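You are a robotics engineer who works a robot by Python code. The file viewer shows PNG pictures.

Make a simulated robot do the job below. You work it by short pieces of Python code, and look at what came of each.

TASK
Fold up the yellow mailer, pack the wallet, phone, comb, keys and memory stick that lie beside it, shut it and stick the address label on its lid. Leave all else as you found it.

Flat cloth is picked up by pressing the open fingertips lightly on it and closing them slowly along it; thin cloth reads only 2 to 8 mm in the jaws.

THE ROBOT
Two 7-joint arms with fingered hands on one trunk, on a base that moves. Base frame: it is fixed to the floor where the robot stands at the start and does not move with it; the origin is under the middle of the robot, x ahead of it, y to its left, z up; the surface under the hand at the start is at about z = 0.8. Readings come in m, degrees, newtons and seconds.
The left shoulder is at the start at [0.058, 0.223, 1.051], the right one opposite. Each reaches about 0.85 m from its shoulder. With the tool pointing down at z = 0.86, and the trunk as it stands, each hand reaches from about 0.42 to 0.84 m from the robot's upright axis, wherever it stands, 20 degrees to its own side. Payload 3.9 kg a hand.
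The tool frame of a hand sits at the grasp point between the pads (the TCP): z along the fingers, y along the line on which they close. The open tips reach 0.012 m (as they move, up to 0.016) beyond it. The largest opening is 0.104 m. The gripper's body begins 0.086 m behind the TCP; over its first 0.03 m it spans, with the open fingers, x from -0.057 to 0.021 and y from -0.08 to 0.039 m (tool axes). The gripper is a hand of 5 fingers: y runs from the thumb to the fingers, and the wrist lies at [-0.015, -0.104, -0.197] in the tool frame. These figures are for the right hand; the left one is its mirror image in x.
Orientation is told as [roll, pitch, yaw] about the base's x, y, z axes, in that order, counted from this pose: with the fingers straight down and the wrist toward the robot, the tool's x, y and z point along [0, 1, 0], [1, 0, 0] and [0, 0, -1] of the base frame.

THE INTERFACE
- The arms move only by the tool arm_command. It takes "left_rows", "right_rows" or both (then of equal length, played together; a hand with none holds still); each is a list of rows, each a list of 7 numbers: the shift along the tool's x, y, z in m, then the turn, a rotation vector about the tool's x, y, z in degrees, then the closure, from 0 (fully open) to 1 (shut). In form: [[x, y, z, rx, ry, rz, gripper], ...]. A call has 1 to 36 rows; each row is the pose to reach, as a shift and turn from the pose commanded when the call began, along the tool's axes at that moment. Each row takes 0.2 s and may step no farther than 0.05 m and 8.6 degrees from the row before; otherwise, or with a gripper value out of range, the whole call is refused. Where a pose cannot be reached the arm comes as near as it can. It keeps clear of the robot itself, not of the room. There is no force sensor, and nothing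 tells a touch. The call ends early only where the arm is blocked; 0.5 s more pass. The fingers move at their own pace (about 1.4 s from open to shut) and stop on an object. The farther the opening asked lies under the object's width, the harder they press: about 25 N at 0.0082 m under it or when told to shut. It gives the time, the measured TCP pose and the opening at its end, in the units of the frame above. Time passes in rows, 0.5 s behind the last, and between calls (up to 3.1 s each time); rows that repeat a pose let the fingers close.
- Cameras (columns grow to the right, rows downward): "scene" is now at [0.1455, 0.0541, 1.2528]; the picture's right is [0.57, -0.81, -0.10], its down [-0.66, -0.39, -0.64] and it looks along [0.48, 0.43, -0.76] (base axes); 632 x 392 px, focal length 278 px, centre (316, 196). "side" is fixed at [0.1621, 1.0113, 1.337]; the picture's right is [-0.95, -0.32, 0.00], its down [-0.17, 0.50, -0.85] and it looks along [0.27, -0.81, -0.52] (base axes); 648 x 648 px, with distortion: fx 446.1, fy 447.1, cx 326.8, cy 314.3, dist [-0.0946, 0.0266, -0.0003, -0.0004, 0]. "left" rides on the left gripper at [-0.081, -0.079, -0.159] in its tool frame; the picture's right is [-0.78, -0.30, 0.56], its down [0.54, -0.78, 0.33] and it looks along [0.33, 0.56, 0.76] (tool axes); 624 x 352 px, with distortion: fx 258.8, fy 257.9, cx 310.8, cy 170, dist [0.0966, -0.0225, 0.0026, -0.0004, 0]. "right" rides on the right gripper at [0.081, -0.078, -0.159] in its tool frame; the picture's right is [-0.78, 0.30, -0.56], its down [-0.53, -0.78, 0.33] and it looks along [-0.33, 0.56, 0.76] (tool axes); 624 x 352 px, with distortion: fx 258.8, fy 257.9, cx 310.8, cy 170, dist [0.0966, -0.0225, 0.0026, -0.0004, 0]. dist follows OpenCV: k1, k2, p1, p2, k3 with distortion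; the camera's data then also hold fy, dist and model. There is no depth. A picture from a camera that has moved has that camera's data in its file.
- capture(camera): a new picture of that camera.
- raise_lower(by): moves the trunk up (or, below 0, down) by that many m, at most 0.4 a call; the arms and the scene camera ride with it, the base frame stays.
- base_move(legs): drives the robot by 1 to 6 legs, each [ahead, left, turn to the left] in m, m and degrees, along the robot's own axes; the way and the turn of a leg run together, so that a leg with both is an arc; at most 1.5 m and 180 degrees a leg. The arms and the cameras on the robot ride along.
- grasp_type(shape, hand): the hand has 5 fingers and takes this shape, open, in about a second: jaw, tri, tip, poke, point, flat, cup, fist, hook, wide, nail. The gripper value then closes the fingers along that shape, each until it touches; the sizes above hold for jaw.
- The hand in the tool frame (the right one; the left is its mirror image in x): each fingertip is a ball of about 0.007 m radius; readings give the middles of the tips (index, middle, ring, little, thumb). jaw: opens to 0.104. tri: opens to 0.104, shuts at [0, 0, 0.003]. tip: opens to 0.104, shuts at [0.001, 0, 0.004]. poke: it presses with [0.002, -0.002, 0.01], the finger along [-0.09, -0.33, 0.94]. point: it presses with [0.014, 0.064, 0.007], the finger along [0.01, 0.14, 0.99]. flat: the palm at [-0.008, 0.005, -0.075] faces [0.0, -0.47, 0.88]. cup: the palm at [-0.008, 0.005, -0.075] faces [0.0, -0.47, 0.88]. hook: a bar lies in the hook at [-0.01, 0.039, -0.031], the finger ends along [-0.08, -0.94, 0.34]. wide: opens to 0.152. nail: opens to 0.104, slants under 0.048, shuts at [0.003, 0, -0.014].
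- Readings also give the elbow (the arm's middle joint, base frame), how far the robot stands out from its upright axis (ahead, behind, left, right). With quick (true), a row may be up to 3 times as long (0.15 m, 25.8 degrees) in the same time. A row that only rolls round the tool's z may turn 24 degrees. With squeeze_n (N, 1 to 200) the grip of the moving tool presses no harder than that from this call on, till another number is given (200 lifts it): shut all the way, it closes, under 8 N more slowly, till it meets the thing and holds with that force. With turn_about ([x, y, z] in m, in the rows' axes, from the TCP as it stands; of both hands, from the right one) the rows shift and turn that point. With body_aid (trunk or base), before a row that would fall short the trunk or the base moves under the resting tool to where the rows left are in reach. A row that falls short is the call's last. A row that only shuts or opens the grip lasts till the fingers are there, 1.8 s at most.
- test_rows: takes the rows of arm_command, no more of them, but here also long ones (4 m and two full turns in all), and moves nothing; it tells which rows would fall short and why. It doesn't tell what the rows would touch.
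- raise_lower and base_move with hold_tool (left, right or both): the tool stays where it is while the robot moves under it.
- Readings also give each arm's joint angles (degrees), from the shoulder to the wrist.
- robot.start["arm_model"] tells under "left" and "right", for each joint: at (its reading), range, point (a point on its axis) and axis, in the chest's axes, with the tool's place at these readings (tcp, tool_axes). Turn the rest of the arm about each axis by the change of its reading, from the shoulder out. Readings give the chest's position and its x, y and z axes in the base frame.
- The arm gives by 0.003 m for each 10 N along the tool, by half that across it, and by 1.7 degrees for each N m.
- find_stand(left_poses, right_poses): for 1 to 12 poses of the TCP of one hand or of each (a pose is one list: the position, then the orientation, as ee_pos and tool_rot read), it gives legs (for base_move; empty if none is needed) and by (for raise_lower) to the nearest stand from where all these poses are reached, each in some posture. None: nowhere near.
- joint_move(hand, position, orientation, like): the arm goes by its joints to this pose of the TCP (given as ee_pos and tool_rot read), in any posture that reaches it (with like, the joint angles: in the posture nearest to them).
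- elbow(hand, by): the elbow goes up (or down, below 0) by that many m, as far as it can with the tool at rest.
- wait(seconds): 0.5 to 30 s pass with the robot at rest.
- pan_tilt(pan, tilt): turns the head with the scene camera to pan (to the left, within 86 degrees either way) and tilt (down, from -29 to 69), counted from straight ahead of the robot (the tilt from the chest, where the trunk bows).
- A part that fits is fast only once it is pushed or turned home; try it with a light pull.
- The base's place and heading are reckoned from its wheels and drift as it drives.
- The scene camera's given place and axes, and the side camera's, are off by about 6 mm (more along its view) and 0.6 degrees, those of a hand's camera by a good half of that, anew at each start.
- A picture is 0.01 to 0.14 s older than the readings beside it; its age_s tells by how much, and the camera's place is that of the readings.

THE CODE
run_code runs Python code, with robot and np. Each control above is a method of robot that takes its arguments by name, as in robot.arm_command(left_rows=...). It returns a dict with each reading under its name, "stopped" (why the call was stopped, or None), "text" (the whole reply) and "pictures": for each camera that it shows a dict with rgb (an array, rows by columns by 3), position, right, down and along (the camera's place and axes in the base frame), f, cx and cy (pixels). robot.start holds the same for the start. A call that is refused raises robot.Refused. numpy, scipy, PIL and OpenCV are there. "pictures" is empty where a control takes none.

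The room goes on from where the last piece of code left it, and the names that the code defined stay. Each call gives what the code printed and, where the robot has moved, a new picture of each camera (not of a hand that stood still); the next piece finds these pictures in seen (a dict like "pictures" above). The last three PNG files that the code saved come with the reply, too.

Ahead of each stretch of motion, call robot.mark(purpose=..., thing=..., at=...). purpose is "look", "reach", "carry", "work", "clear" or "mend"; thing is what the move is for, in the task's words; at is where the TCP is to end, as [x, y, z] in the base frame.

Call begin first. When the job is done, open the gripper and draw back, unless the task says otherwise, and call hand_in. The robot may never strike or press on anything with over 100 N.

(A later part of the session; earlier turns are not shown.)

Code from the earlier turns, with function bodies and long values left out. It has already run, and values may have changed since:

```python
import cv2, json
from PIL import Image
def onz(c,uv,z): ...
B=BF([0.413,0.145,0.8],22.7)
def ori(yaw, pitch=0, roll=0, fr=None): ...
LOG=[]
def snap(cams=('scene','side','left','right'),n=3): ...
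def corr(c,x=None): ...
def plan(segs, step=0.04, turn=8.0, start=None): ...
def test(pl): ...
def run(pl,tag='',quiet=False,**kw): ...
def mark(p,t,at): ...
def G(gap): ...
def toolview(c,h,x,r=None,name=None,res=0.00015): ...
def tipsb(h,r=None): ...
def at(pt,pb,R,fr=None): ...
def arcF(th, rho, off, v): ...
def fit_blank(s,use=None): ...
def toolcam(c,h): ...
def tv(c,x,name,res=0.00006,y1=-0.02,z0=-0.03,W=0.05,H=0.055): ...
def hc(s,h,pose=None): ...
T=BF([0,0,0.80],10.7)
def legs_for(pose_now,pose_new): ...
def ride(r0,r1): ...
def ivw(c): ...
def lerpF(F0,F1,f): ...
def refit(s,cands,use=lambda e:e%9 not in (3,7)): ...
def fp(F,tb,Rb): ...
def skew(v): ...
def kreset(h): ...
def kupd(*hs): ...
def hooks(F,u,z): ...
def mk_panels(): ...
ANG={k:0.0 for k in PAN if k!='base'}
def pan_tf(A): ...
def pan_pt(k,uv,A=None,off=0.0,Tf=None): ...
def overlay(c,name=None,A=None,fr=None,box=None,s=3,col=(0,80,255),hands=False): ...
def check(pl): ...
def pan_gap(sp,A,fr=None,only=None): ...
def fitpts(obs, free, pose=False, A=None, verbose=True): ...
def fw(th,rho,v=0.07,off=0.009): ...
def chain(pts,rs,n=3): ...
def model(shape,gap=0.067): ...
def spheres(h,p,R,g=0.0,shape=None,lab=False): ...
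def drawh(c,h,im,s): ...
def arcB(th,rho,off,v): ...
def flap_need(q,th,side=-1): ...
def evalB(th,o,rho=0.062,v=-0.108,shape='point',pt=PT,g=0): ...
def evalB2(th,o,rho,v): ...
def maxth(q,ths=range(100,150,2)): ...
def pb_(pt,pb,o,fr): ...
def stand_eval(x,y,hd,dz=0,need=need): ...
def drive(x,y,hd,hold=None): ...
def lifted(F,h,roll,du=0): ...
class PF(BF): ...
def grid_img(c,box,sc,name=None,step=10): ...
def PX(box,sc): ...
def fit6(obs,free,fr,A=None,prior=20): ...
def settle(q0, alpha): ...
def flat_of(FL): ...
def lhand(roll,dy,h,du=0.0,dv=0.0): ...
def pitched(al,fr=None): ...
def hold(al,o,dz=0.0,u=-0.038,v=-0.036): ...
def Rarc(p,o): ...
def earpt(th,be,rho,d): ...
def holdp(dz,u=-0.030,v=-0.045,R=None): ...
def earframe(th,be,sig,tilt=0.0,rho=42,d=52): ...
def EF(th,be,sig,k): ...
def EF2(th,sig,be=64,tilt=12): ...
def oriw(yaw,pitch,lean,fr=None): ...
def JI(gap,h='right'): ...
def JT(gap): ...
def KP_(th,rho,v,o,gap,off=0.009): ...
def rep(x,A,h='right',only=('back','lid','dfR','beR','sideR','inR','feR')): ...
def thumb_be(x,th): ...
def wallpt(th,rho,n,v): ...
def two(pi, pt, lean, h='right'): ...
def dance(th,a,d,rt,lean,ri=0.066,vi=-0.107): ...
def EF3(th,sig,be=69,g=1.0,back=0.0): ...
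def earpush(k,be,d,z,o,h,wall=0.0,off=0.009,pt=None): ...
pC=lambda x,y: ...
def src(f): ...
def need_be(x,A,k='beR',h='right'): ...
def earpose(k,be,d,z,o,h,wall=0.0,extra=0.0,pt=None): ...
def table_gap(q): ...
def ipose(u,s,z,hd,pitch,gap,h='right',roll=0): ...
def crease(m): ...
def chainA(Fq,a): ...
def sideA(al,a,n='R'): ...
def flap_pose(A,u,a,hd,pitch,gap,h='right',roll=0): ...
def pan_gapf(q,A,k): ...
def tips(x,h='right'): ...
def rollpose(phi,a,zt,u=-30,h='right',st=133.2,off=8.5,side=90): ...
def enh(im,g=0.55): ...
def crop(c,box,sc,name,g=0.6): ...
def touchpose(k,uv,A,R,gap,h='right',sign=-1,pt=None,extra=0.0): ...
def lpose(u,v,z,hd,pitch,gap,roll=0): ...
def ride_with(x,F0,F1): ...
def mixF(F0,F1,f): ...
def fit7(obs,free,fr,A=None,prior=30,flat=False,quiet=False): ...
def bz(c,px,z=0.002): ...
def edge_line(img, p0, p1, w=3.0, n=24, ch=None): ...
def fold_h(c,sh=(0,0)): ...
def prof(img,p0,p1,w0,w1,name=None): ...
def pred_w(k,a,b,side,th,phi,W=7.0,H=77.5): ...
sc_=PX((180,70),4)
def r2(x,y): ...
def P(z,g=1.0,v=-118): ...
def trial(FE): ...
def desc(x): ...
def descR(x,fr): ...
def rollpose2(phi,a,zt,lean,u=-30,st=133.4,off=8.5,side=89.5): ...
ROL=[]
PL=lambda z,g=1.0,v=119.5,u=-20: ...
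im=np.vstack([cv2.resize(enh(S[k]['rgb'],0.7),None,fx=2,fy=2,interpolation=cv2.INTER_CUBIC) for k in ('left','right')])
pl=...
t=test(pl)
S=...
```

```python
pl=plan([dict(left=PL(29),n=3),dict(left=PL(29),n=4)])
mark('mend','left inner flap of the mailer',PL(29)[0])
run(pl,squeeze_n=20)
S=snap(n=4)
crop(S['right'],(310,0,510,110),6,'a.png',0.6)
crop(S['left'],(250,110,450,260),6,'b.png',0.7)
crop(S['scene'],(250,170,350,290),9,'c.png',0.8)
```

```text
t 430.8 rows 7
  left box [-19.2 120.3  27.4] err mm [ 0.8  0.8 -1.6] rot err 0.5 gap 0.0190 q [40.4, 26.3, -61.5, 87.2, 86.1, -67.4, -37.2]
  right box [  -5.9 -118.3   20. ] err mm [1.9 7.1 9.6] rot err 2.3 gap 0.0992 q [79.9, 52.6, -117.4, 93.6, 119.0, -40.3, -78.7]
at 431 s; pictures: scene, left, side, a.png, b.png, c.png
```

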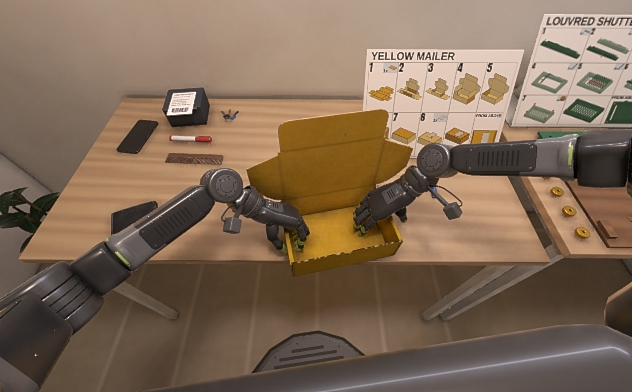

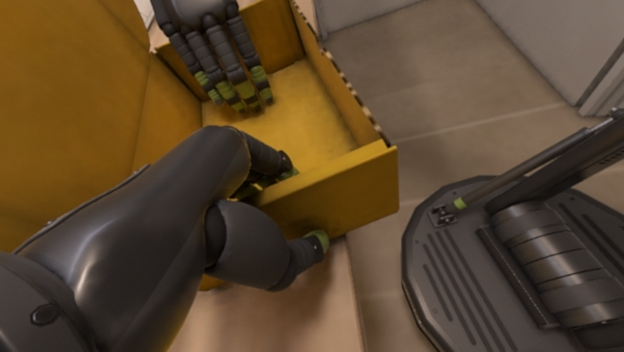

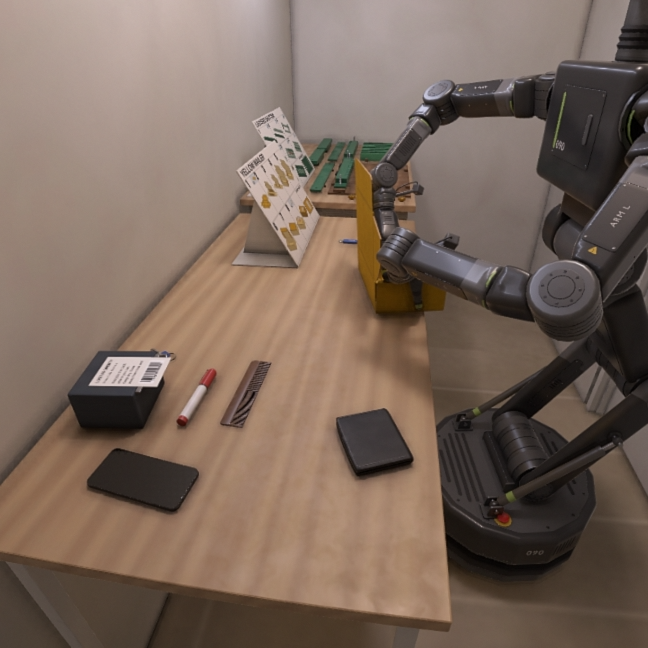

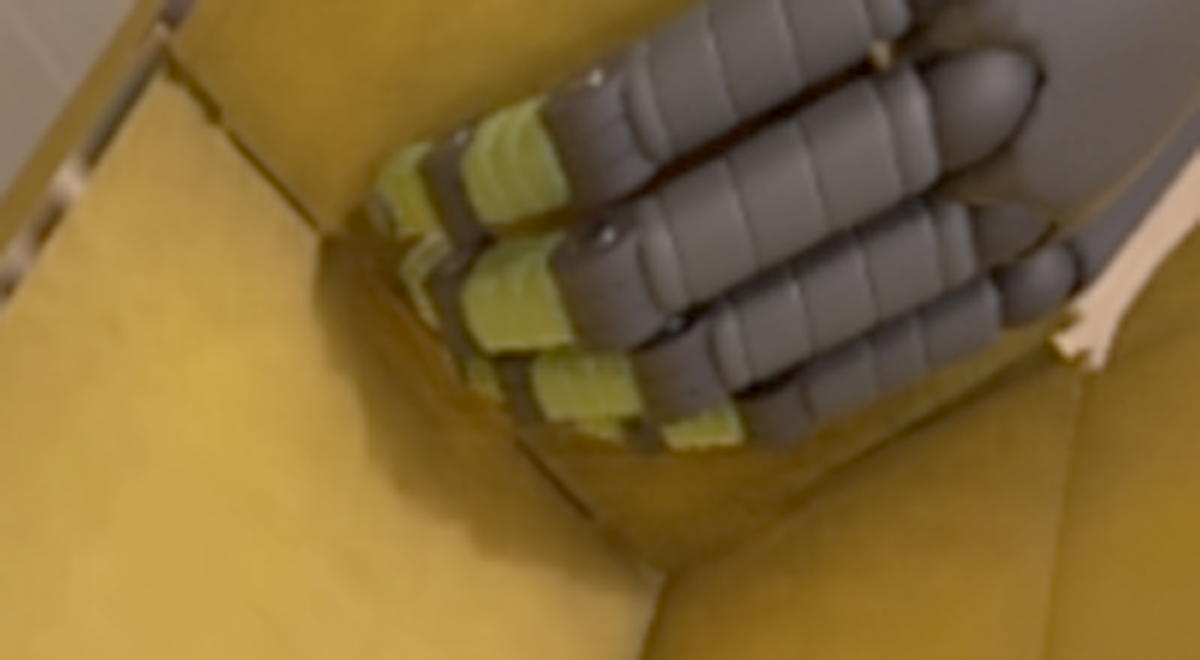

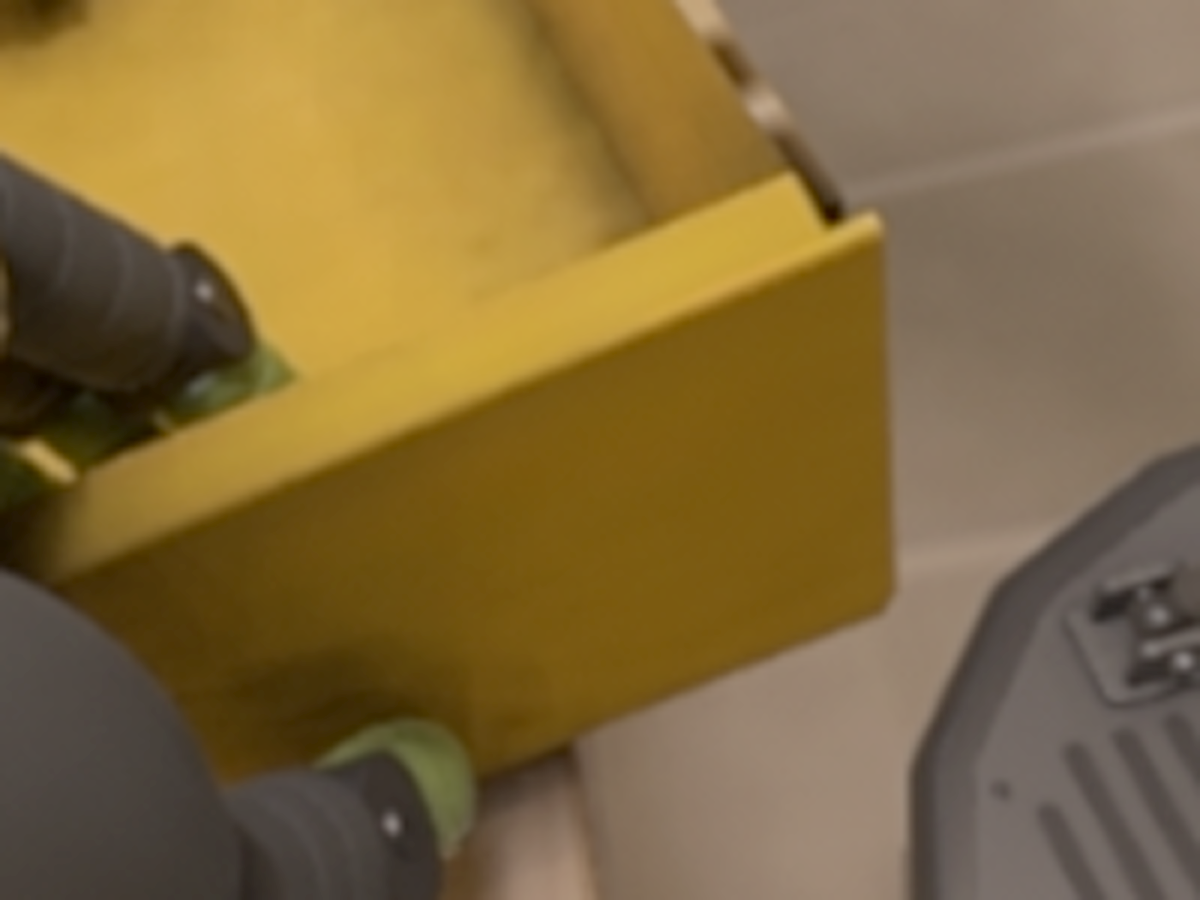

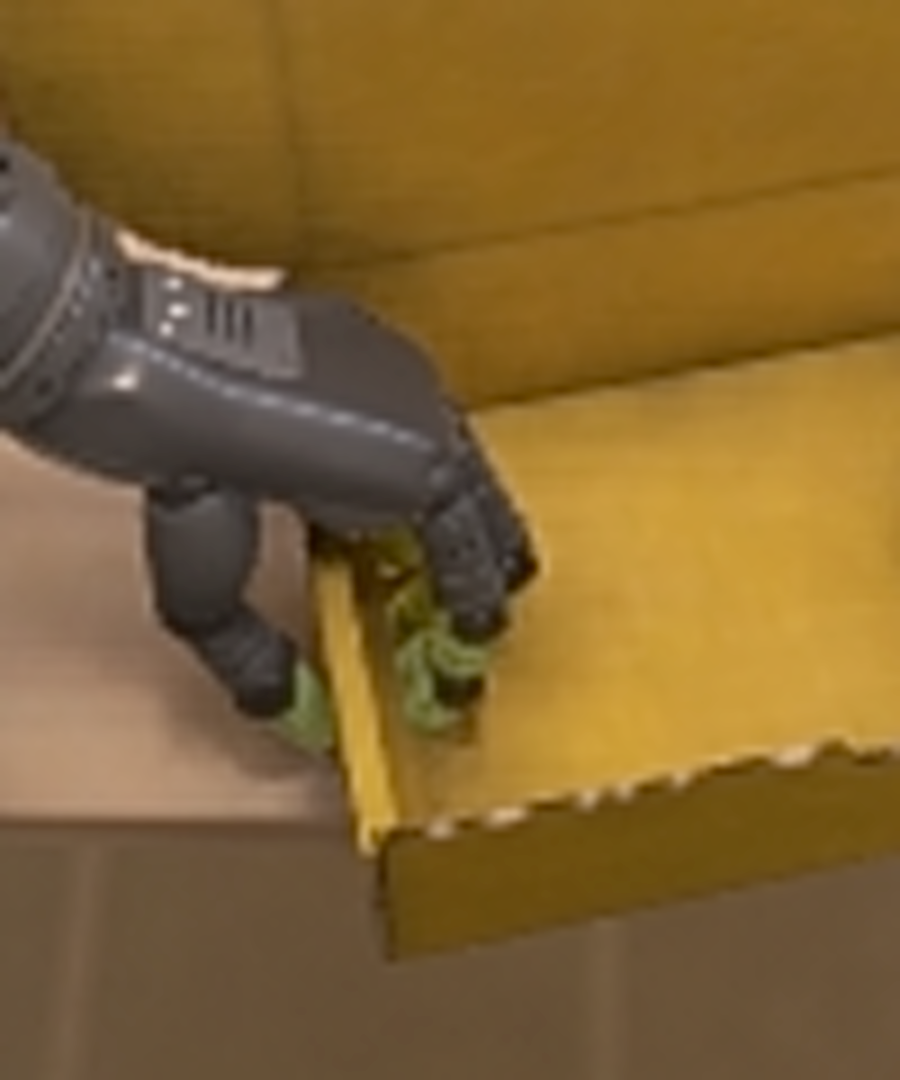

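```python
x=(B.w(np.array([-20,120.5,26.5])/1000),ori(-90,9,-20),1.0)
print(rep(x[:2]+(G(0.01),),dict(ANG,sideL=90,stripL=80,inL=100),'left',('dfL','sideL','stripL','inL')))
pl=plan([dict(left=x,n=4),dict(left=x,n=2)])
run(pl,squeeze_n=200)
S=snap(n=4)
crop(S['right'],(310,0,510,110),6,'a.png',0.6)
crop(S['left'],(250,110,450,260),6,'b.png',0.7)
crop(S['scene'],(250,170,350,290),9,'c.png',0.8)
```

```text
low 11 fing | dfL 20fl sideL 0th stripL -2pa inL -2pa
t 432.1 rows 6
  left box [-19.4 119.9  24.3] err mm [ 0.6 -0.6 -2.2] rot err 1.1 gap 0.0137 q [37.3, 27.4, -58.8, 86.4, 90.1, -65.2, -44.4]
  right box [  -8.1 -120.6   18.6] err mm [-0.4  4.8  8.2] rot err 2.2 gap 0.0994 q [79.8, 52.6, -117.5, 93.5, 118.9, -40.3, -78.7]
at 432 s; pictures: scene, left, side, a.png, b.png, c.png
```

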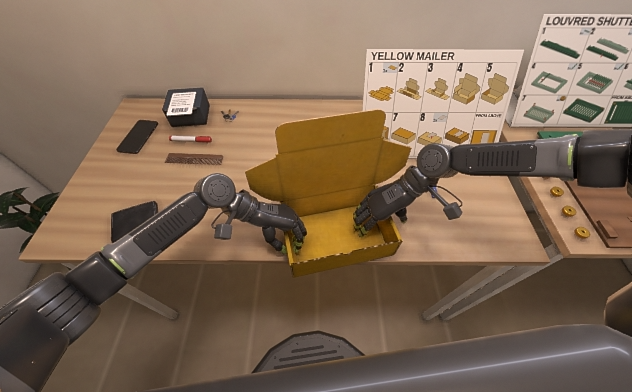

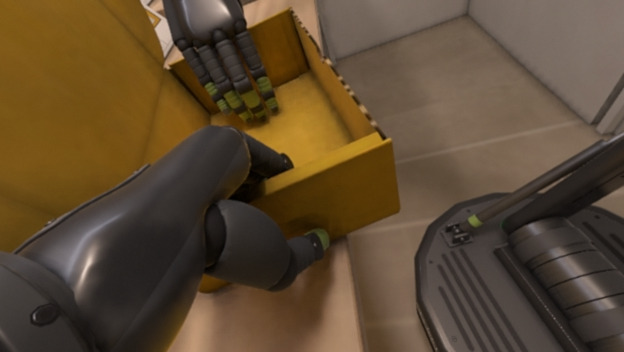

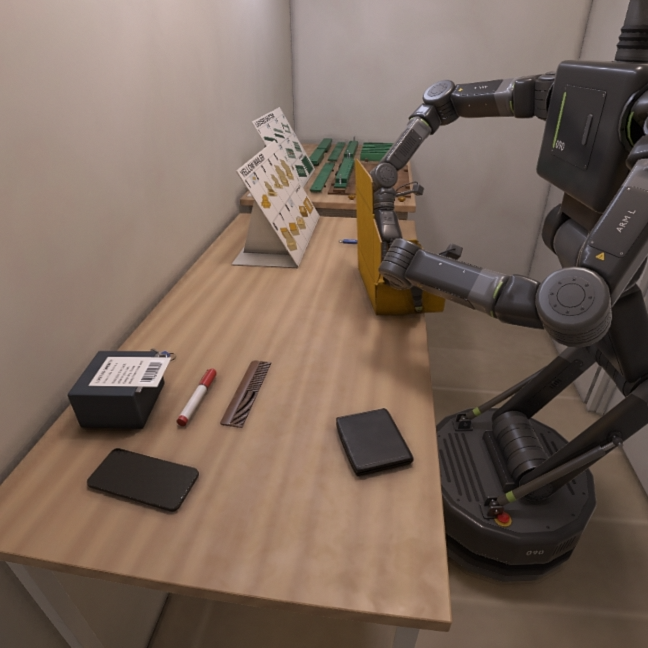

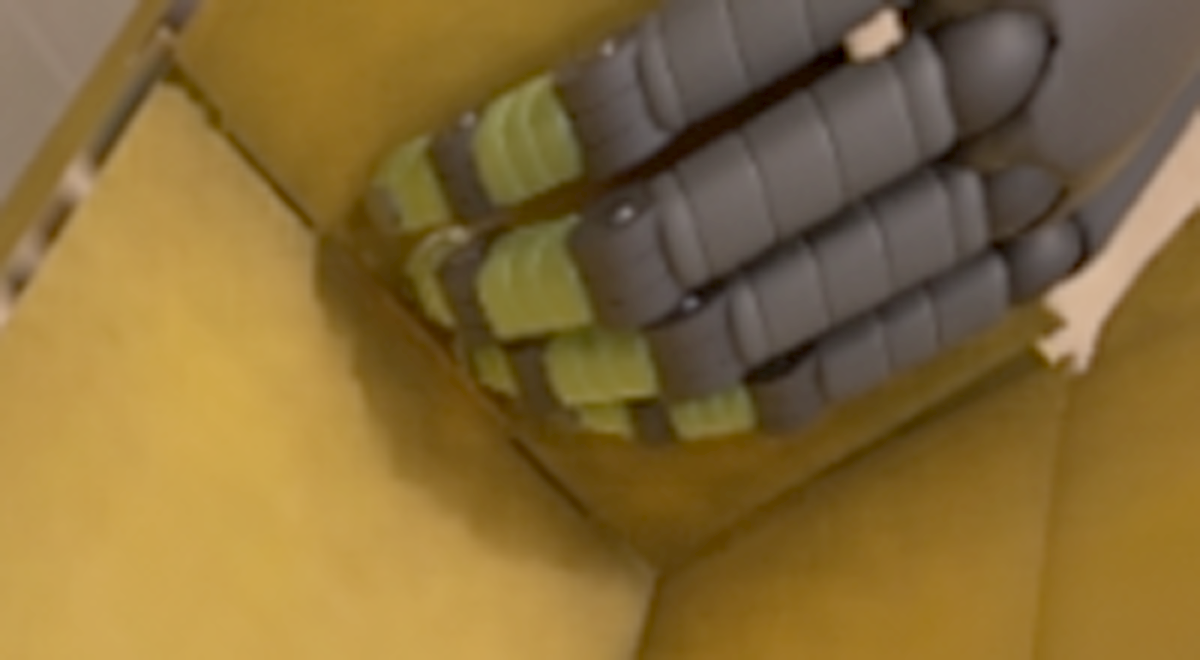

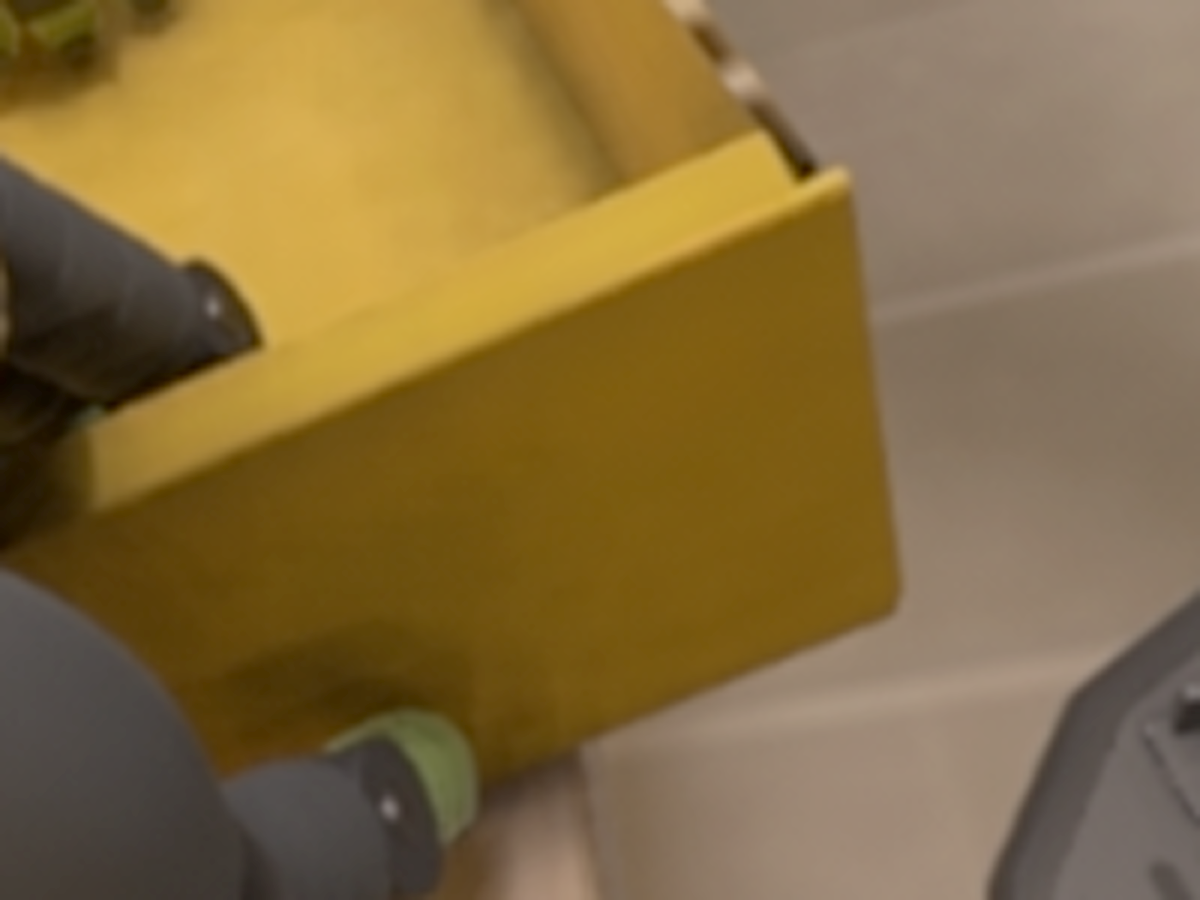

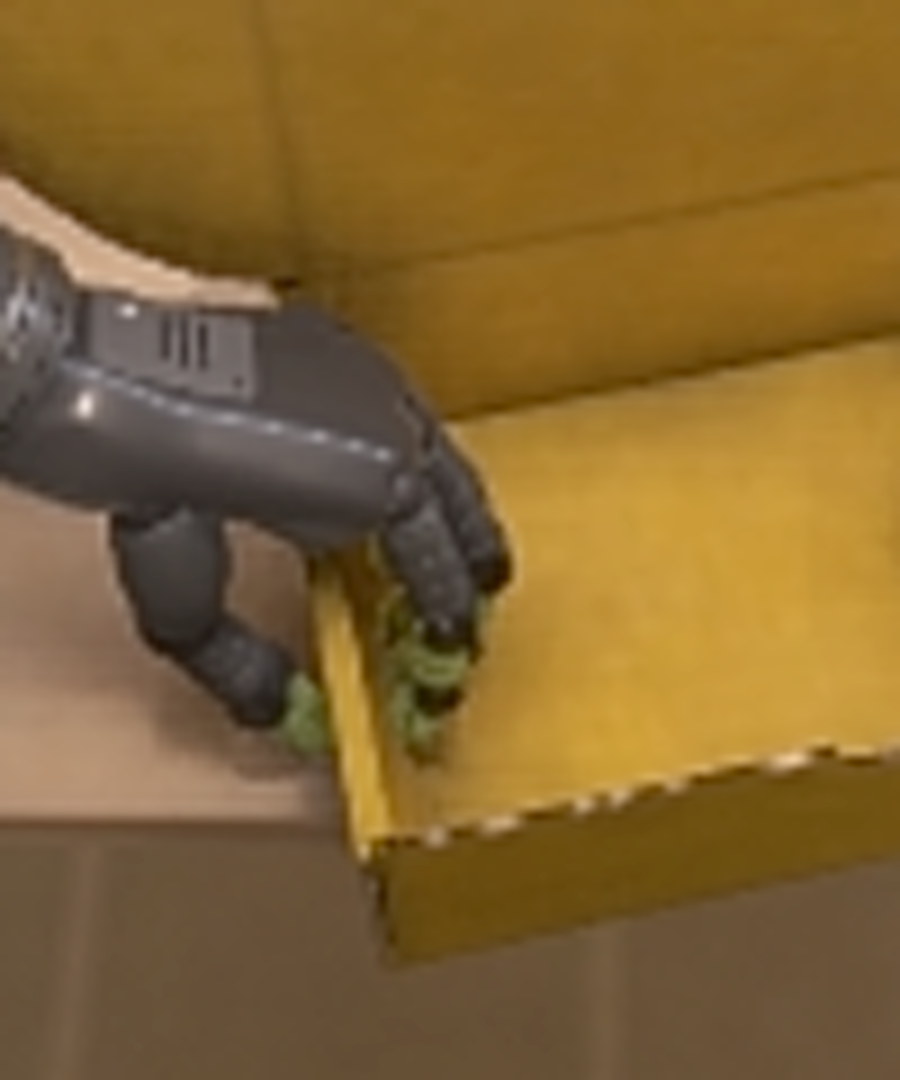

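```python
S_d=S
obs=[(S['scene'],'lid',(309,113),sc_(390,335)),]
c=corr(S['right'])
print(B.b(np.array(c['position']))*1000)
r6=PX((310,0),6)
for nm,px in (('front tab f',(218,120)),('front tab b',(318,228)),('back tab f',(513,440)),('back tab b',(592,516)),('corner',(655,575))):
    p=onz(c,r6(*px),T.c[2]+0.002);print(nm,np.round(B.b(p)*1000,1))
print(len(LOG),type(LOG[-1]),list(LOG[-1].keys())[:30] if isinstance(LOG[-1],dict) else LOG[-1])
```

```text
[ -85.9706 -187.9274  182.6719]
front tab f [[-56.5 115.7   2. ]]
front tab b [[-28.6 115.8   2. ]]
back tab f [[ 31.2 114.6   2. ]]
back tab b [[ 56.7 116.2   2. ]]
corner [[ 77.8 117.8   2. ]]
103 <class 'tuple'> ('', {'stopped': None, 'text': "t: 432.1\nleft_ee_pos: [0.2623, 0.1031, 0.8248]\nleft_tool_rot: [-19.2, -8.3, -66.2]\nleft_finger_gap: 0.0137\nleft_shape: jaw\nleft_fingertips: [[-0.0059, 0.0127, 0.0032], [0.0104, 0.0133, 0.0032], [0.0269, 0.0136, -0.0009], [0.0413, 0.016, -0.0131], [-0.001, -0.0129, 0.0019]]\nleft_joint angles: [37.3, 27.4, -58.8, 86.4, 90.1, -65.2, -44.4]\nleft_elbow: [0.0106, 0.3837, 1.0179]\nright_ee_pos: [0.3697, -0.1124, 0.8191]\nright_tool_rot: [-0.5, 4.9, 116.0]\nright_finger_gap: 0.0994\nright_shape: jaw\nright_fingertips: [[0.0057, 0.057, 0.0032], [-0.011, 0.0568, 0.004], [-0.0279, 0.0574, 0.0001], [-0.0422, 0.0557, -0.0181], [-0.0008, -0.0576, 0.0025]]\nright_joint angles: [79.8, 52.6, -117.5, 93.5, 118.9, -40.3, -78.7]\nright_elbow: [0.296, -0.398, 1.2036]\nleft joints allow a turn about the tool's z of: [130.0, -200.0]\ntrunk travel left (down, up): [-0.363, 0.028]\nrobot x, y, heading: [-0.0635, -0.0222, 18.7]\nstands out: [0.472, 0.325, 0.438, 0.549]\nchest position: [-0.0899, -0.0295, 1.2476]\nchest axes: [[0.9465, 0.3228, -0.0034], [-0.3228, 0.9465, 0.0001], [0.0032, 0.001, 1.0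]]\nhead pan, tilt: [-7.9, 55.0]", 't': 432.1, 'left_ee_pos': [0.2623, 0.1031, 0.8248], 'left_tool_rot': [-19.2, -8.3, -66.2], 'left_finger_gap': 0.0137, 'left_shape': 'jaw', 'left_fingertips': [[-0.0059, 0.0127, 0.0032], [0.0104, 0.0133, 0.0032], [0.0269, 0.0136, -0.0009], [0.0413, 0.016, -0.0131], [-0.001, -0.0129, 0.0019]], 'left_joint angles': [37.3, 27.4, -58.8, 86.4, 90.1, -65.2, -44.4], 'left_elbow': [0.0106, 0.3837, 1.0179], 'right_ee_pos': [0.3697, -0.1124, 0.8191], 'right_tool_rot': [-0.5, 4.9, 116.0], 'right_finger_gap': 0.0994, 'right_shape': 'jaw', 'right_fingertips': [[0.0057, 0.057, 0.0032], [-0.011, 0.0568, 0.004], [-0.0279, 0.0574, 0.0001], [-0.0422, 0.0557, -0.0181], [-0.0008, -0.0576, 0.0025]], 'right_joint angles': [79.8, 52.6, -117.5, 93.5, 118.9, -40.3, -78.7], 'right_elbow': [0.296, -0.398, 1.2036], "left joints allow a turn about the tool's z of": [130.0, -200.0], 'trunk travel left (down, up)': [-0.363, 0.028], 'robot x, y, heading': [-0.0635, -0.0222, 18.7], 'stands out': [0.472, 0.325, 0.438, 0.549], 'chest position': [-0.0899, -0.0295, 1.2476], 'chest axes': [[0.9465, 0.3228, -0.0034], [-0.3228, 0.9465, 0.0001], [0.0032, 0.001, 1.0]], 'head pan, tilt': [-7.9, 55.0], 'pictures': {}})
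at 432 s; pictures: none, as the robot has not moved
```

```python
for nm,px in (('slot f',(693,736)),('slot f',(731,778)),('slot b',(788,838)),('slot b',(822,872)),('corner',(841,886))):
    p=onz(c,r2(*px),T.c[2]+0.002);print(nm,np.round(B.b(p)*1000,1))
for tag,r in LOG[-16:]:
    print(r['t'],r['right_finger_gap'],np.round(np.array(r['right_fingertips'])[:,1]*1000,1),r['left_finger_gap'],np.round(np.array(r['left_fingertips'])[:,1]*1000,1),r['right_ee_pos'],r['right_tool_rot'])
r=robot.capture(camera='right');print(r.keys() if isinstance(r,dict) else type(r))
S=snap(n=6)
crop(S['right'],(325,0,435,105),10,'a.png',0.55)
```

```text
slot f [[-58.5 121.3   2. ]]
slot f [[-26.2 120.9   2. ]]
slot b [[ 26.1 121.7   2. ]]
slot b [[ 59.6 123.1   2. ]]
corner [[ 78.  127.7   2. ]]
326.0 0.0256 [ 19.7  20.1  20.9  21.3 -20.4] 0.0001 [4.1 2.3 3.9 4.9 0.3] [0.3566, -0.1094, 0.8384] [20.2, 2.1, 111.8]
349.5 0.0169 [ 10.9  11.8  18.6  12.2 -10.5] 0.0001 [4.1 2.3 3.9 4.9 0.3] [0.362, -0.1159, 0.8242] [19.4, -3.0, 115.6]
361.7 0.0111 [  8.4  10.   18.6  10.6 -10.6] 0.0001 [4.1 2.3 3.9 4.9 0.3] [0.3625, -0.1139, 0.8228] [18.7, -3.0, 115.8]
374.1 0.0113 [10.3 10.  18.6 10.8 -9.9] 0.0001 [4.1 2.3 3.9 4.9 0.3] [0.3623, -0.1153, 0.8193] [17.8, -3.0, 115.8]
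388.8 0.0498 [ 31.7  31.5  32.8  35.  -33.2] 0.0001 [4.1 2.3 3.9 4.9 0.3] [0.361, -0.1191, 0.8406] [20.1, -3.0, 115.4]
404.2 0.0992 [ 57.   54.1  57.4  55.7 -57.6] 0.0001 [3.5 4.3 3.9 4.9 2.3] [0.3711, -0.112, 0.8204] [-0.7, 5.3, 115.8]
408.1 0.0994 [ 57.   57.3  57.4  55.7 -57.6] 0.0001 [3.  4.3 3.9 4.9 1.1] [0.373, -0.1144, 0.8199] [-0.7, 5.4, 115.7]
411.8 0.0988 [ 57.   57.1  57.4  55.7 -57.6] 0.0001 [1.6 4.3 3.9 4.9 1.7] [0.3728, -0.1144, 0.8197] [-0.7, 5.4, 115.6]
415.4 0.0995 [ 57.   55.9  57.4  55.7 -57.6] 0.0001 [1.6 4.3 2.9 4.9 1.8] [0.3706, -0.1088, 0.8199] [-0.7, 5.1, 115.8]
418.2 0.1002 [ 57.   56.4  57.4  55.7 -57.6] 0.0201 [ 16.9  17.   17.6  18.3 -17.9] [0.3705, -0.1104, 0.8209] [-0.9, 5.2, 115.6]
420.3 0.0995 [ 57.   56.7  57.4  55.7 -57.6] 0.0974 [ 56.6  58.   57.8  53.8 -59.7] [0.3708, -0.1106, 0.8198] [-0.9, 5.3, 115.6]
423.1 0.0995 [ 57.   56.7  57.4  55.7 -57.6] 0.0665 [ 40.4  39.2  40.4  42.2 -39.9] [0.3711, -0.1105, 0.8198] [-0.7, 5.2, 115.9]
425.6 0.1002 [ 57.   58.3  57.4  55.7 -57.6] 0.039 [ 25.4  26.4  25.8  24.3 -25. ] [0.3712, -0.1111, 0.8194] [-0.7, 5.1, 115.8]
428.9 0.0998 [ 57.   58.3  57.4  55.7 -57.6] 0.027 [ 19.6  20.7  21.3  18.9 -20.3] [0.3709, -0.1113, 0.8191] [-0.8, 5.2, 115.6]
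430.8 0.0992 [ 57.   55.7  57.4  55.7 -57.6] 0.019 [ 14.6  16.1  17.   16.  -12.9] [0.3708, -0.1094, 0.8205] [-0.6, 4.8, 116.0]
432.1 0.0994 [ 57.   56.8  57.4  55.7 -57.6] 0.0137 [ 12.7  13.3  13.6  16.  -12.9] [0.3697, -0.1124, 0.8191] [-0.5, 4.9, 116.0]
dict_keys(['stopped', 'text', 'taken', 'pictures'])
at 432 s; pictures: a.png
```

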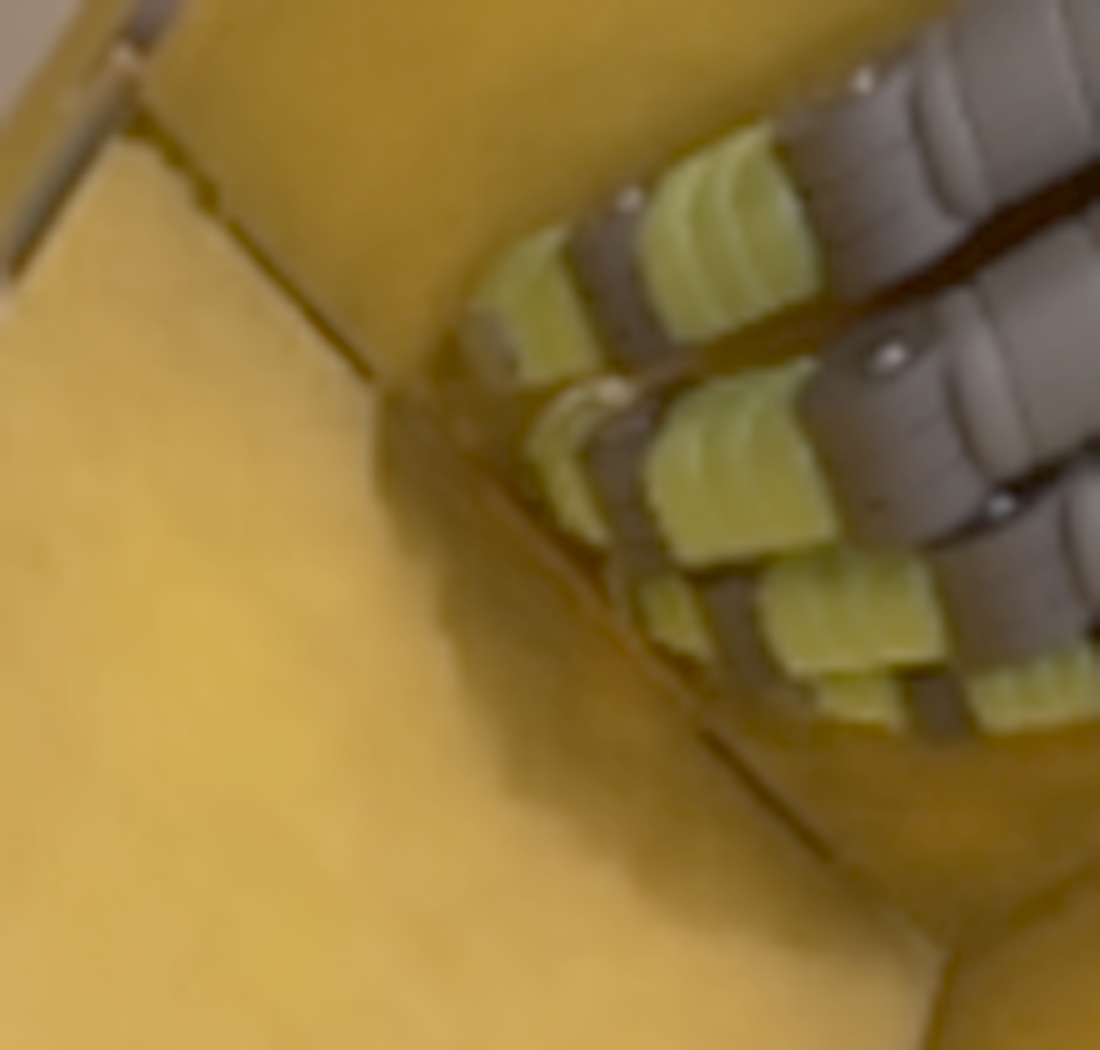

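```python
x=(B.w(np.array([-20,121,26])/1000),ori(-90,8,-7),1.0)
print(rep(x[:2]+(G(0.01),),dict(ANG,sideL=90,stripL=70,inL=110),'left',('dfL','sideL','stripL','inL')))
pl=plan([dict(left=x,n=4),dict(left=x,n=2)])
t=test(pl)
if 'short' not in t['text']:
    r=run(pl);print(r['left_fingertips'])
    S=snap(n=4)
    crop(S['right'],(325,0,435,105),10,'a.png',0.55)
    crop(S['left'],(250,110,450,260),6,'b.png',0.7)
    crop(S['scene'],(250,170,350,290),9,'c.png',0.8)
```

```text
low 14 thumb | dfL 42fi sideL 0th stripL 7fi inL -1fi
TEST 6 every row is in reach
left fingertips at the last pose, as now bent (base frame): [[0.261, 0.09, 0.827], [0.277, 0.097, 0.825], [0.292, 0.103, 0.827], [0.307, 0.109, 0.838], [0.255, 0.116, 0.824]]
t 433.8 rows 6
  left box [-18.  121.6  25.8] err mm [ 2.   0.6 -0.2] rot err 0.6 gap 0.0108 q [35.8, 32.0, -61.3, 97.4, 78.5, -56.0, -39.3]
  right box [  -6.5 -119.4   18.6] err mm [1.2 6.  8.2] rot err 2.0 gap 0.0989 q [79.9, 52.7, -117.5, 93.6, 118.8, -40.3, -78.5]
[[-0.0046, 0.0105, 0.0028], [0.0102, 0.0108, 0.0027], [0.0268, 0.0133, -0.0009], [0.0413, 0.016, -0.0131], [-0.0006, -0.0084, 0.0009]]
at 434 s; pictures: scene, left, side, a.png, b.png, c.png
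```

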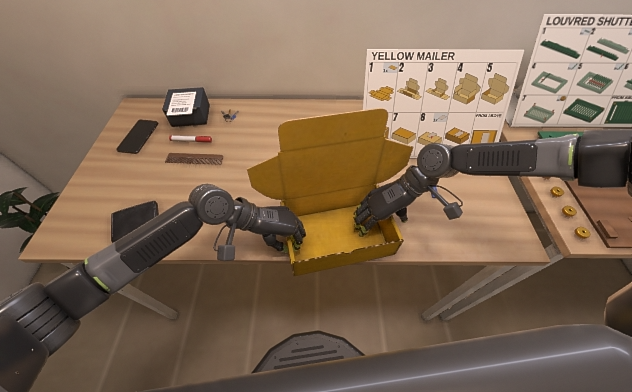

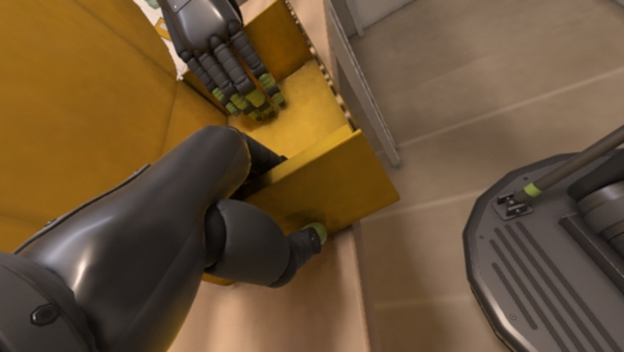

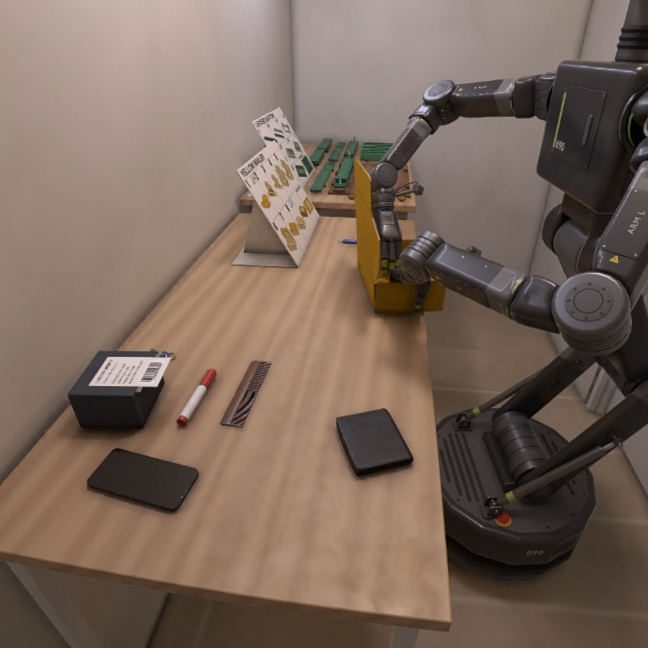

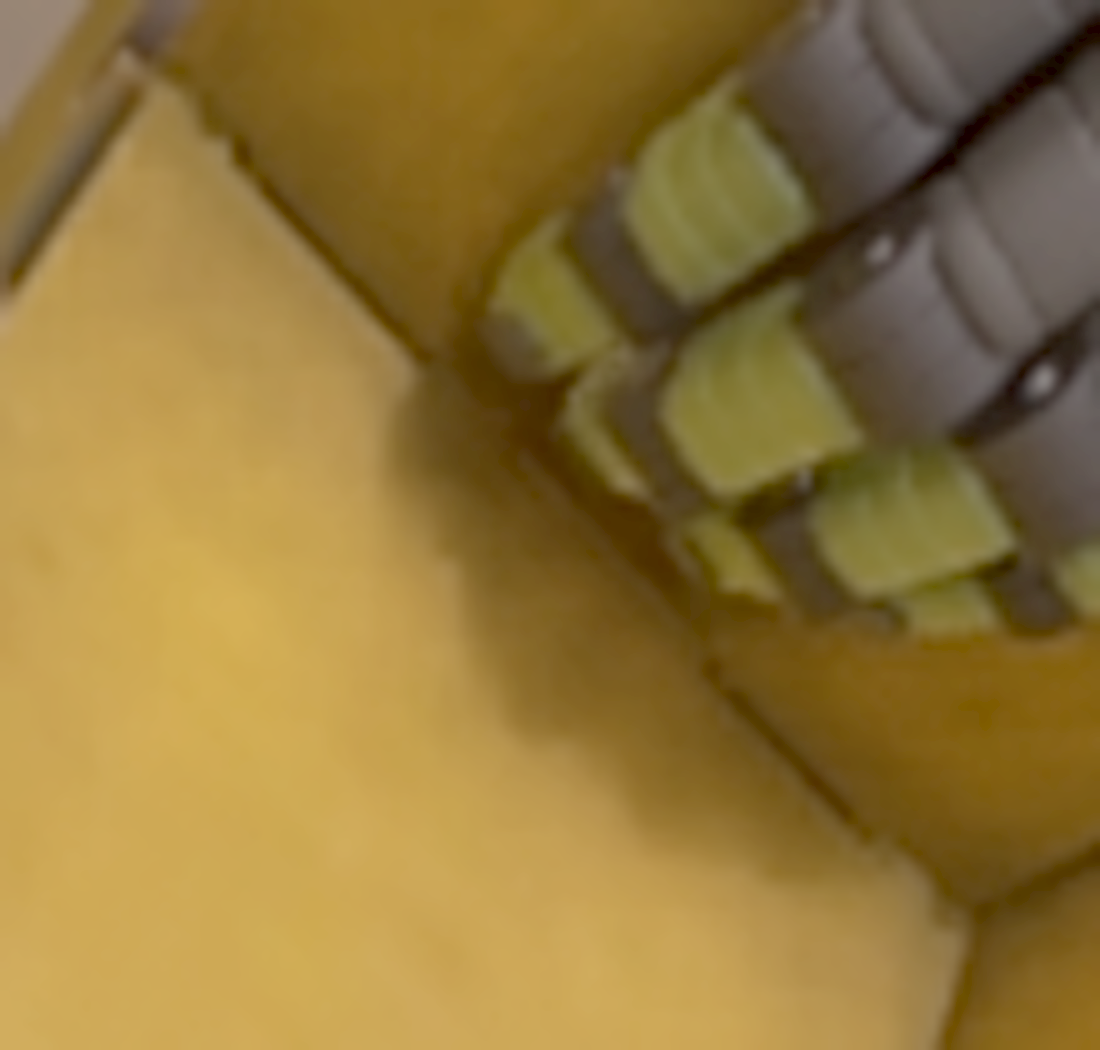

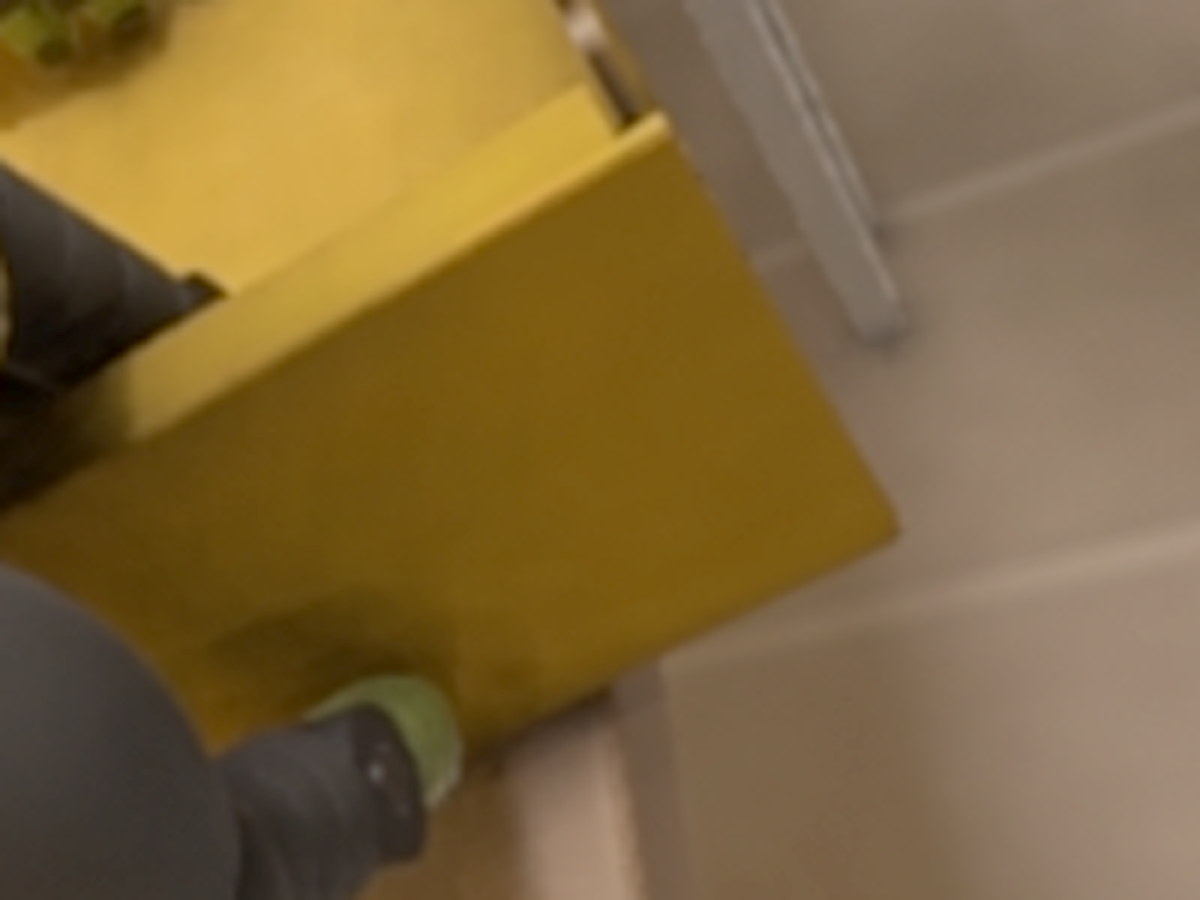

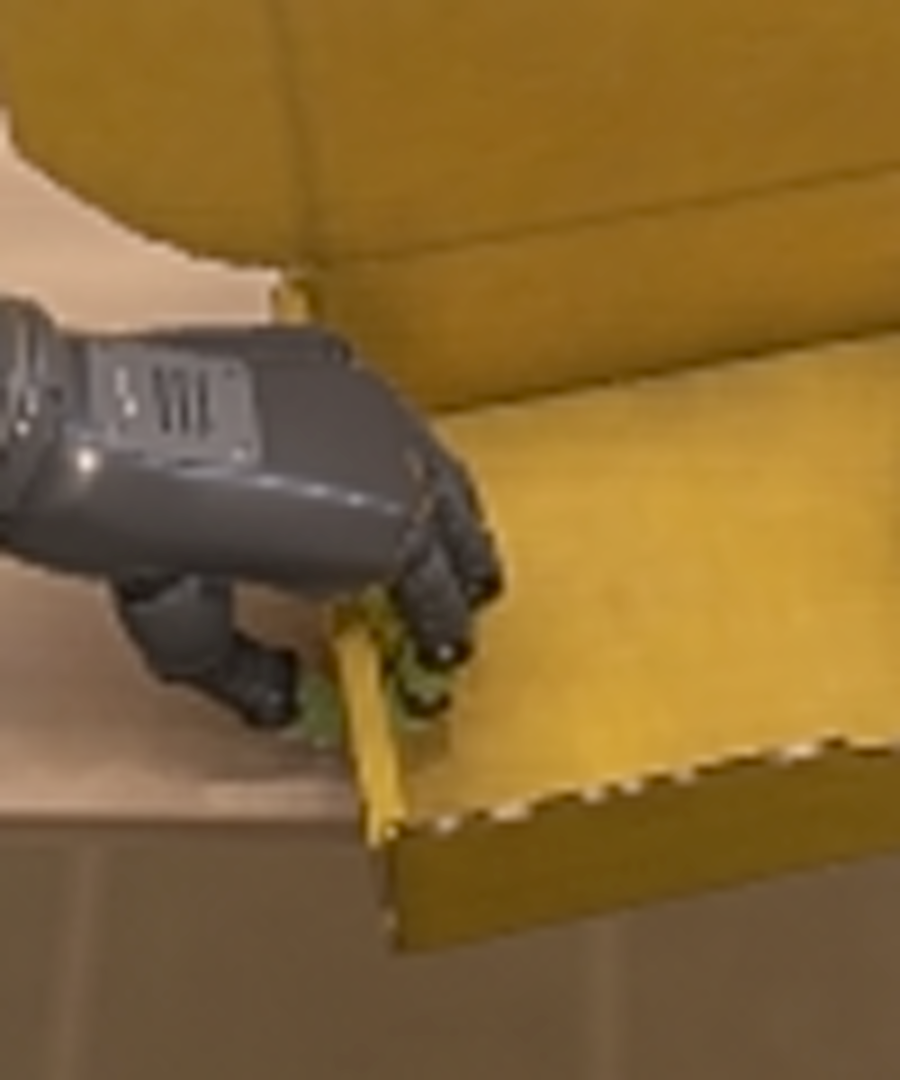

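```python
pl=plan([dict(left=PL(22,v=120),n=4),dict(left=PL(10.5,v=120),n=4),dict(left=PL(10.5,v=120),n=1)])
mark('work','left inner flap of the mailer',PL(19)[0])
r=run(pl,squeeze_n=8);print(r['left_fingertips'])
S=snap(n=4)
crop(S['right'],(325,0,435,105),10,'a.png',0.55)
crop(S['left'],(250,110,450,260),6,'b.png',0.7)
crop(S['scene'],(250,170,350,290),9,'c.png',0.8)
```

```text
t 436.1 rows 9
  left box [-16.3 119.4  19.6] err mm [ 3.7 -0.6  9.1] rot err 1.9 gap 0.0110 q [40.0, 26.4, -62.1, 86.4, 85.8, -65.3, -39.0]
  right box [  -6.2 -120.8   19.1] err mm [1.6 4.6 8.7] rot err 1.8 gap 0.0990 q [80.0, 52.6, -117.7, 93.5, 118.6, -40.1, -78.2]
[[-0.0067, 0.0093, 0.0028], [0.0111, 0.0086, 0.0016], [0.0271, 0.0124, -0.0002], [0.0417, 0.0164, -0.0133], [-0.0025, -0.0124, 0.0025]]
at 436 s; pictures: scene, left, side, a.png, b.png, c.png
```

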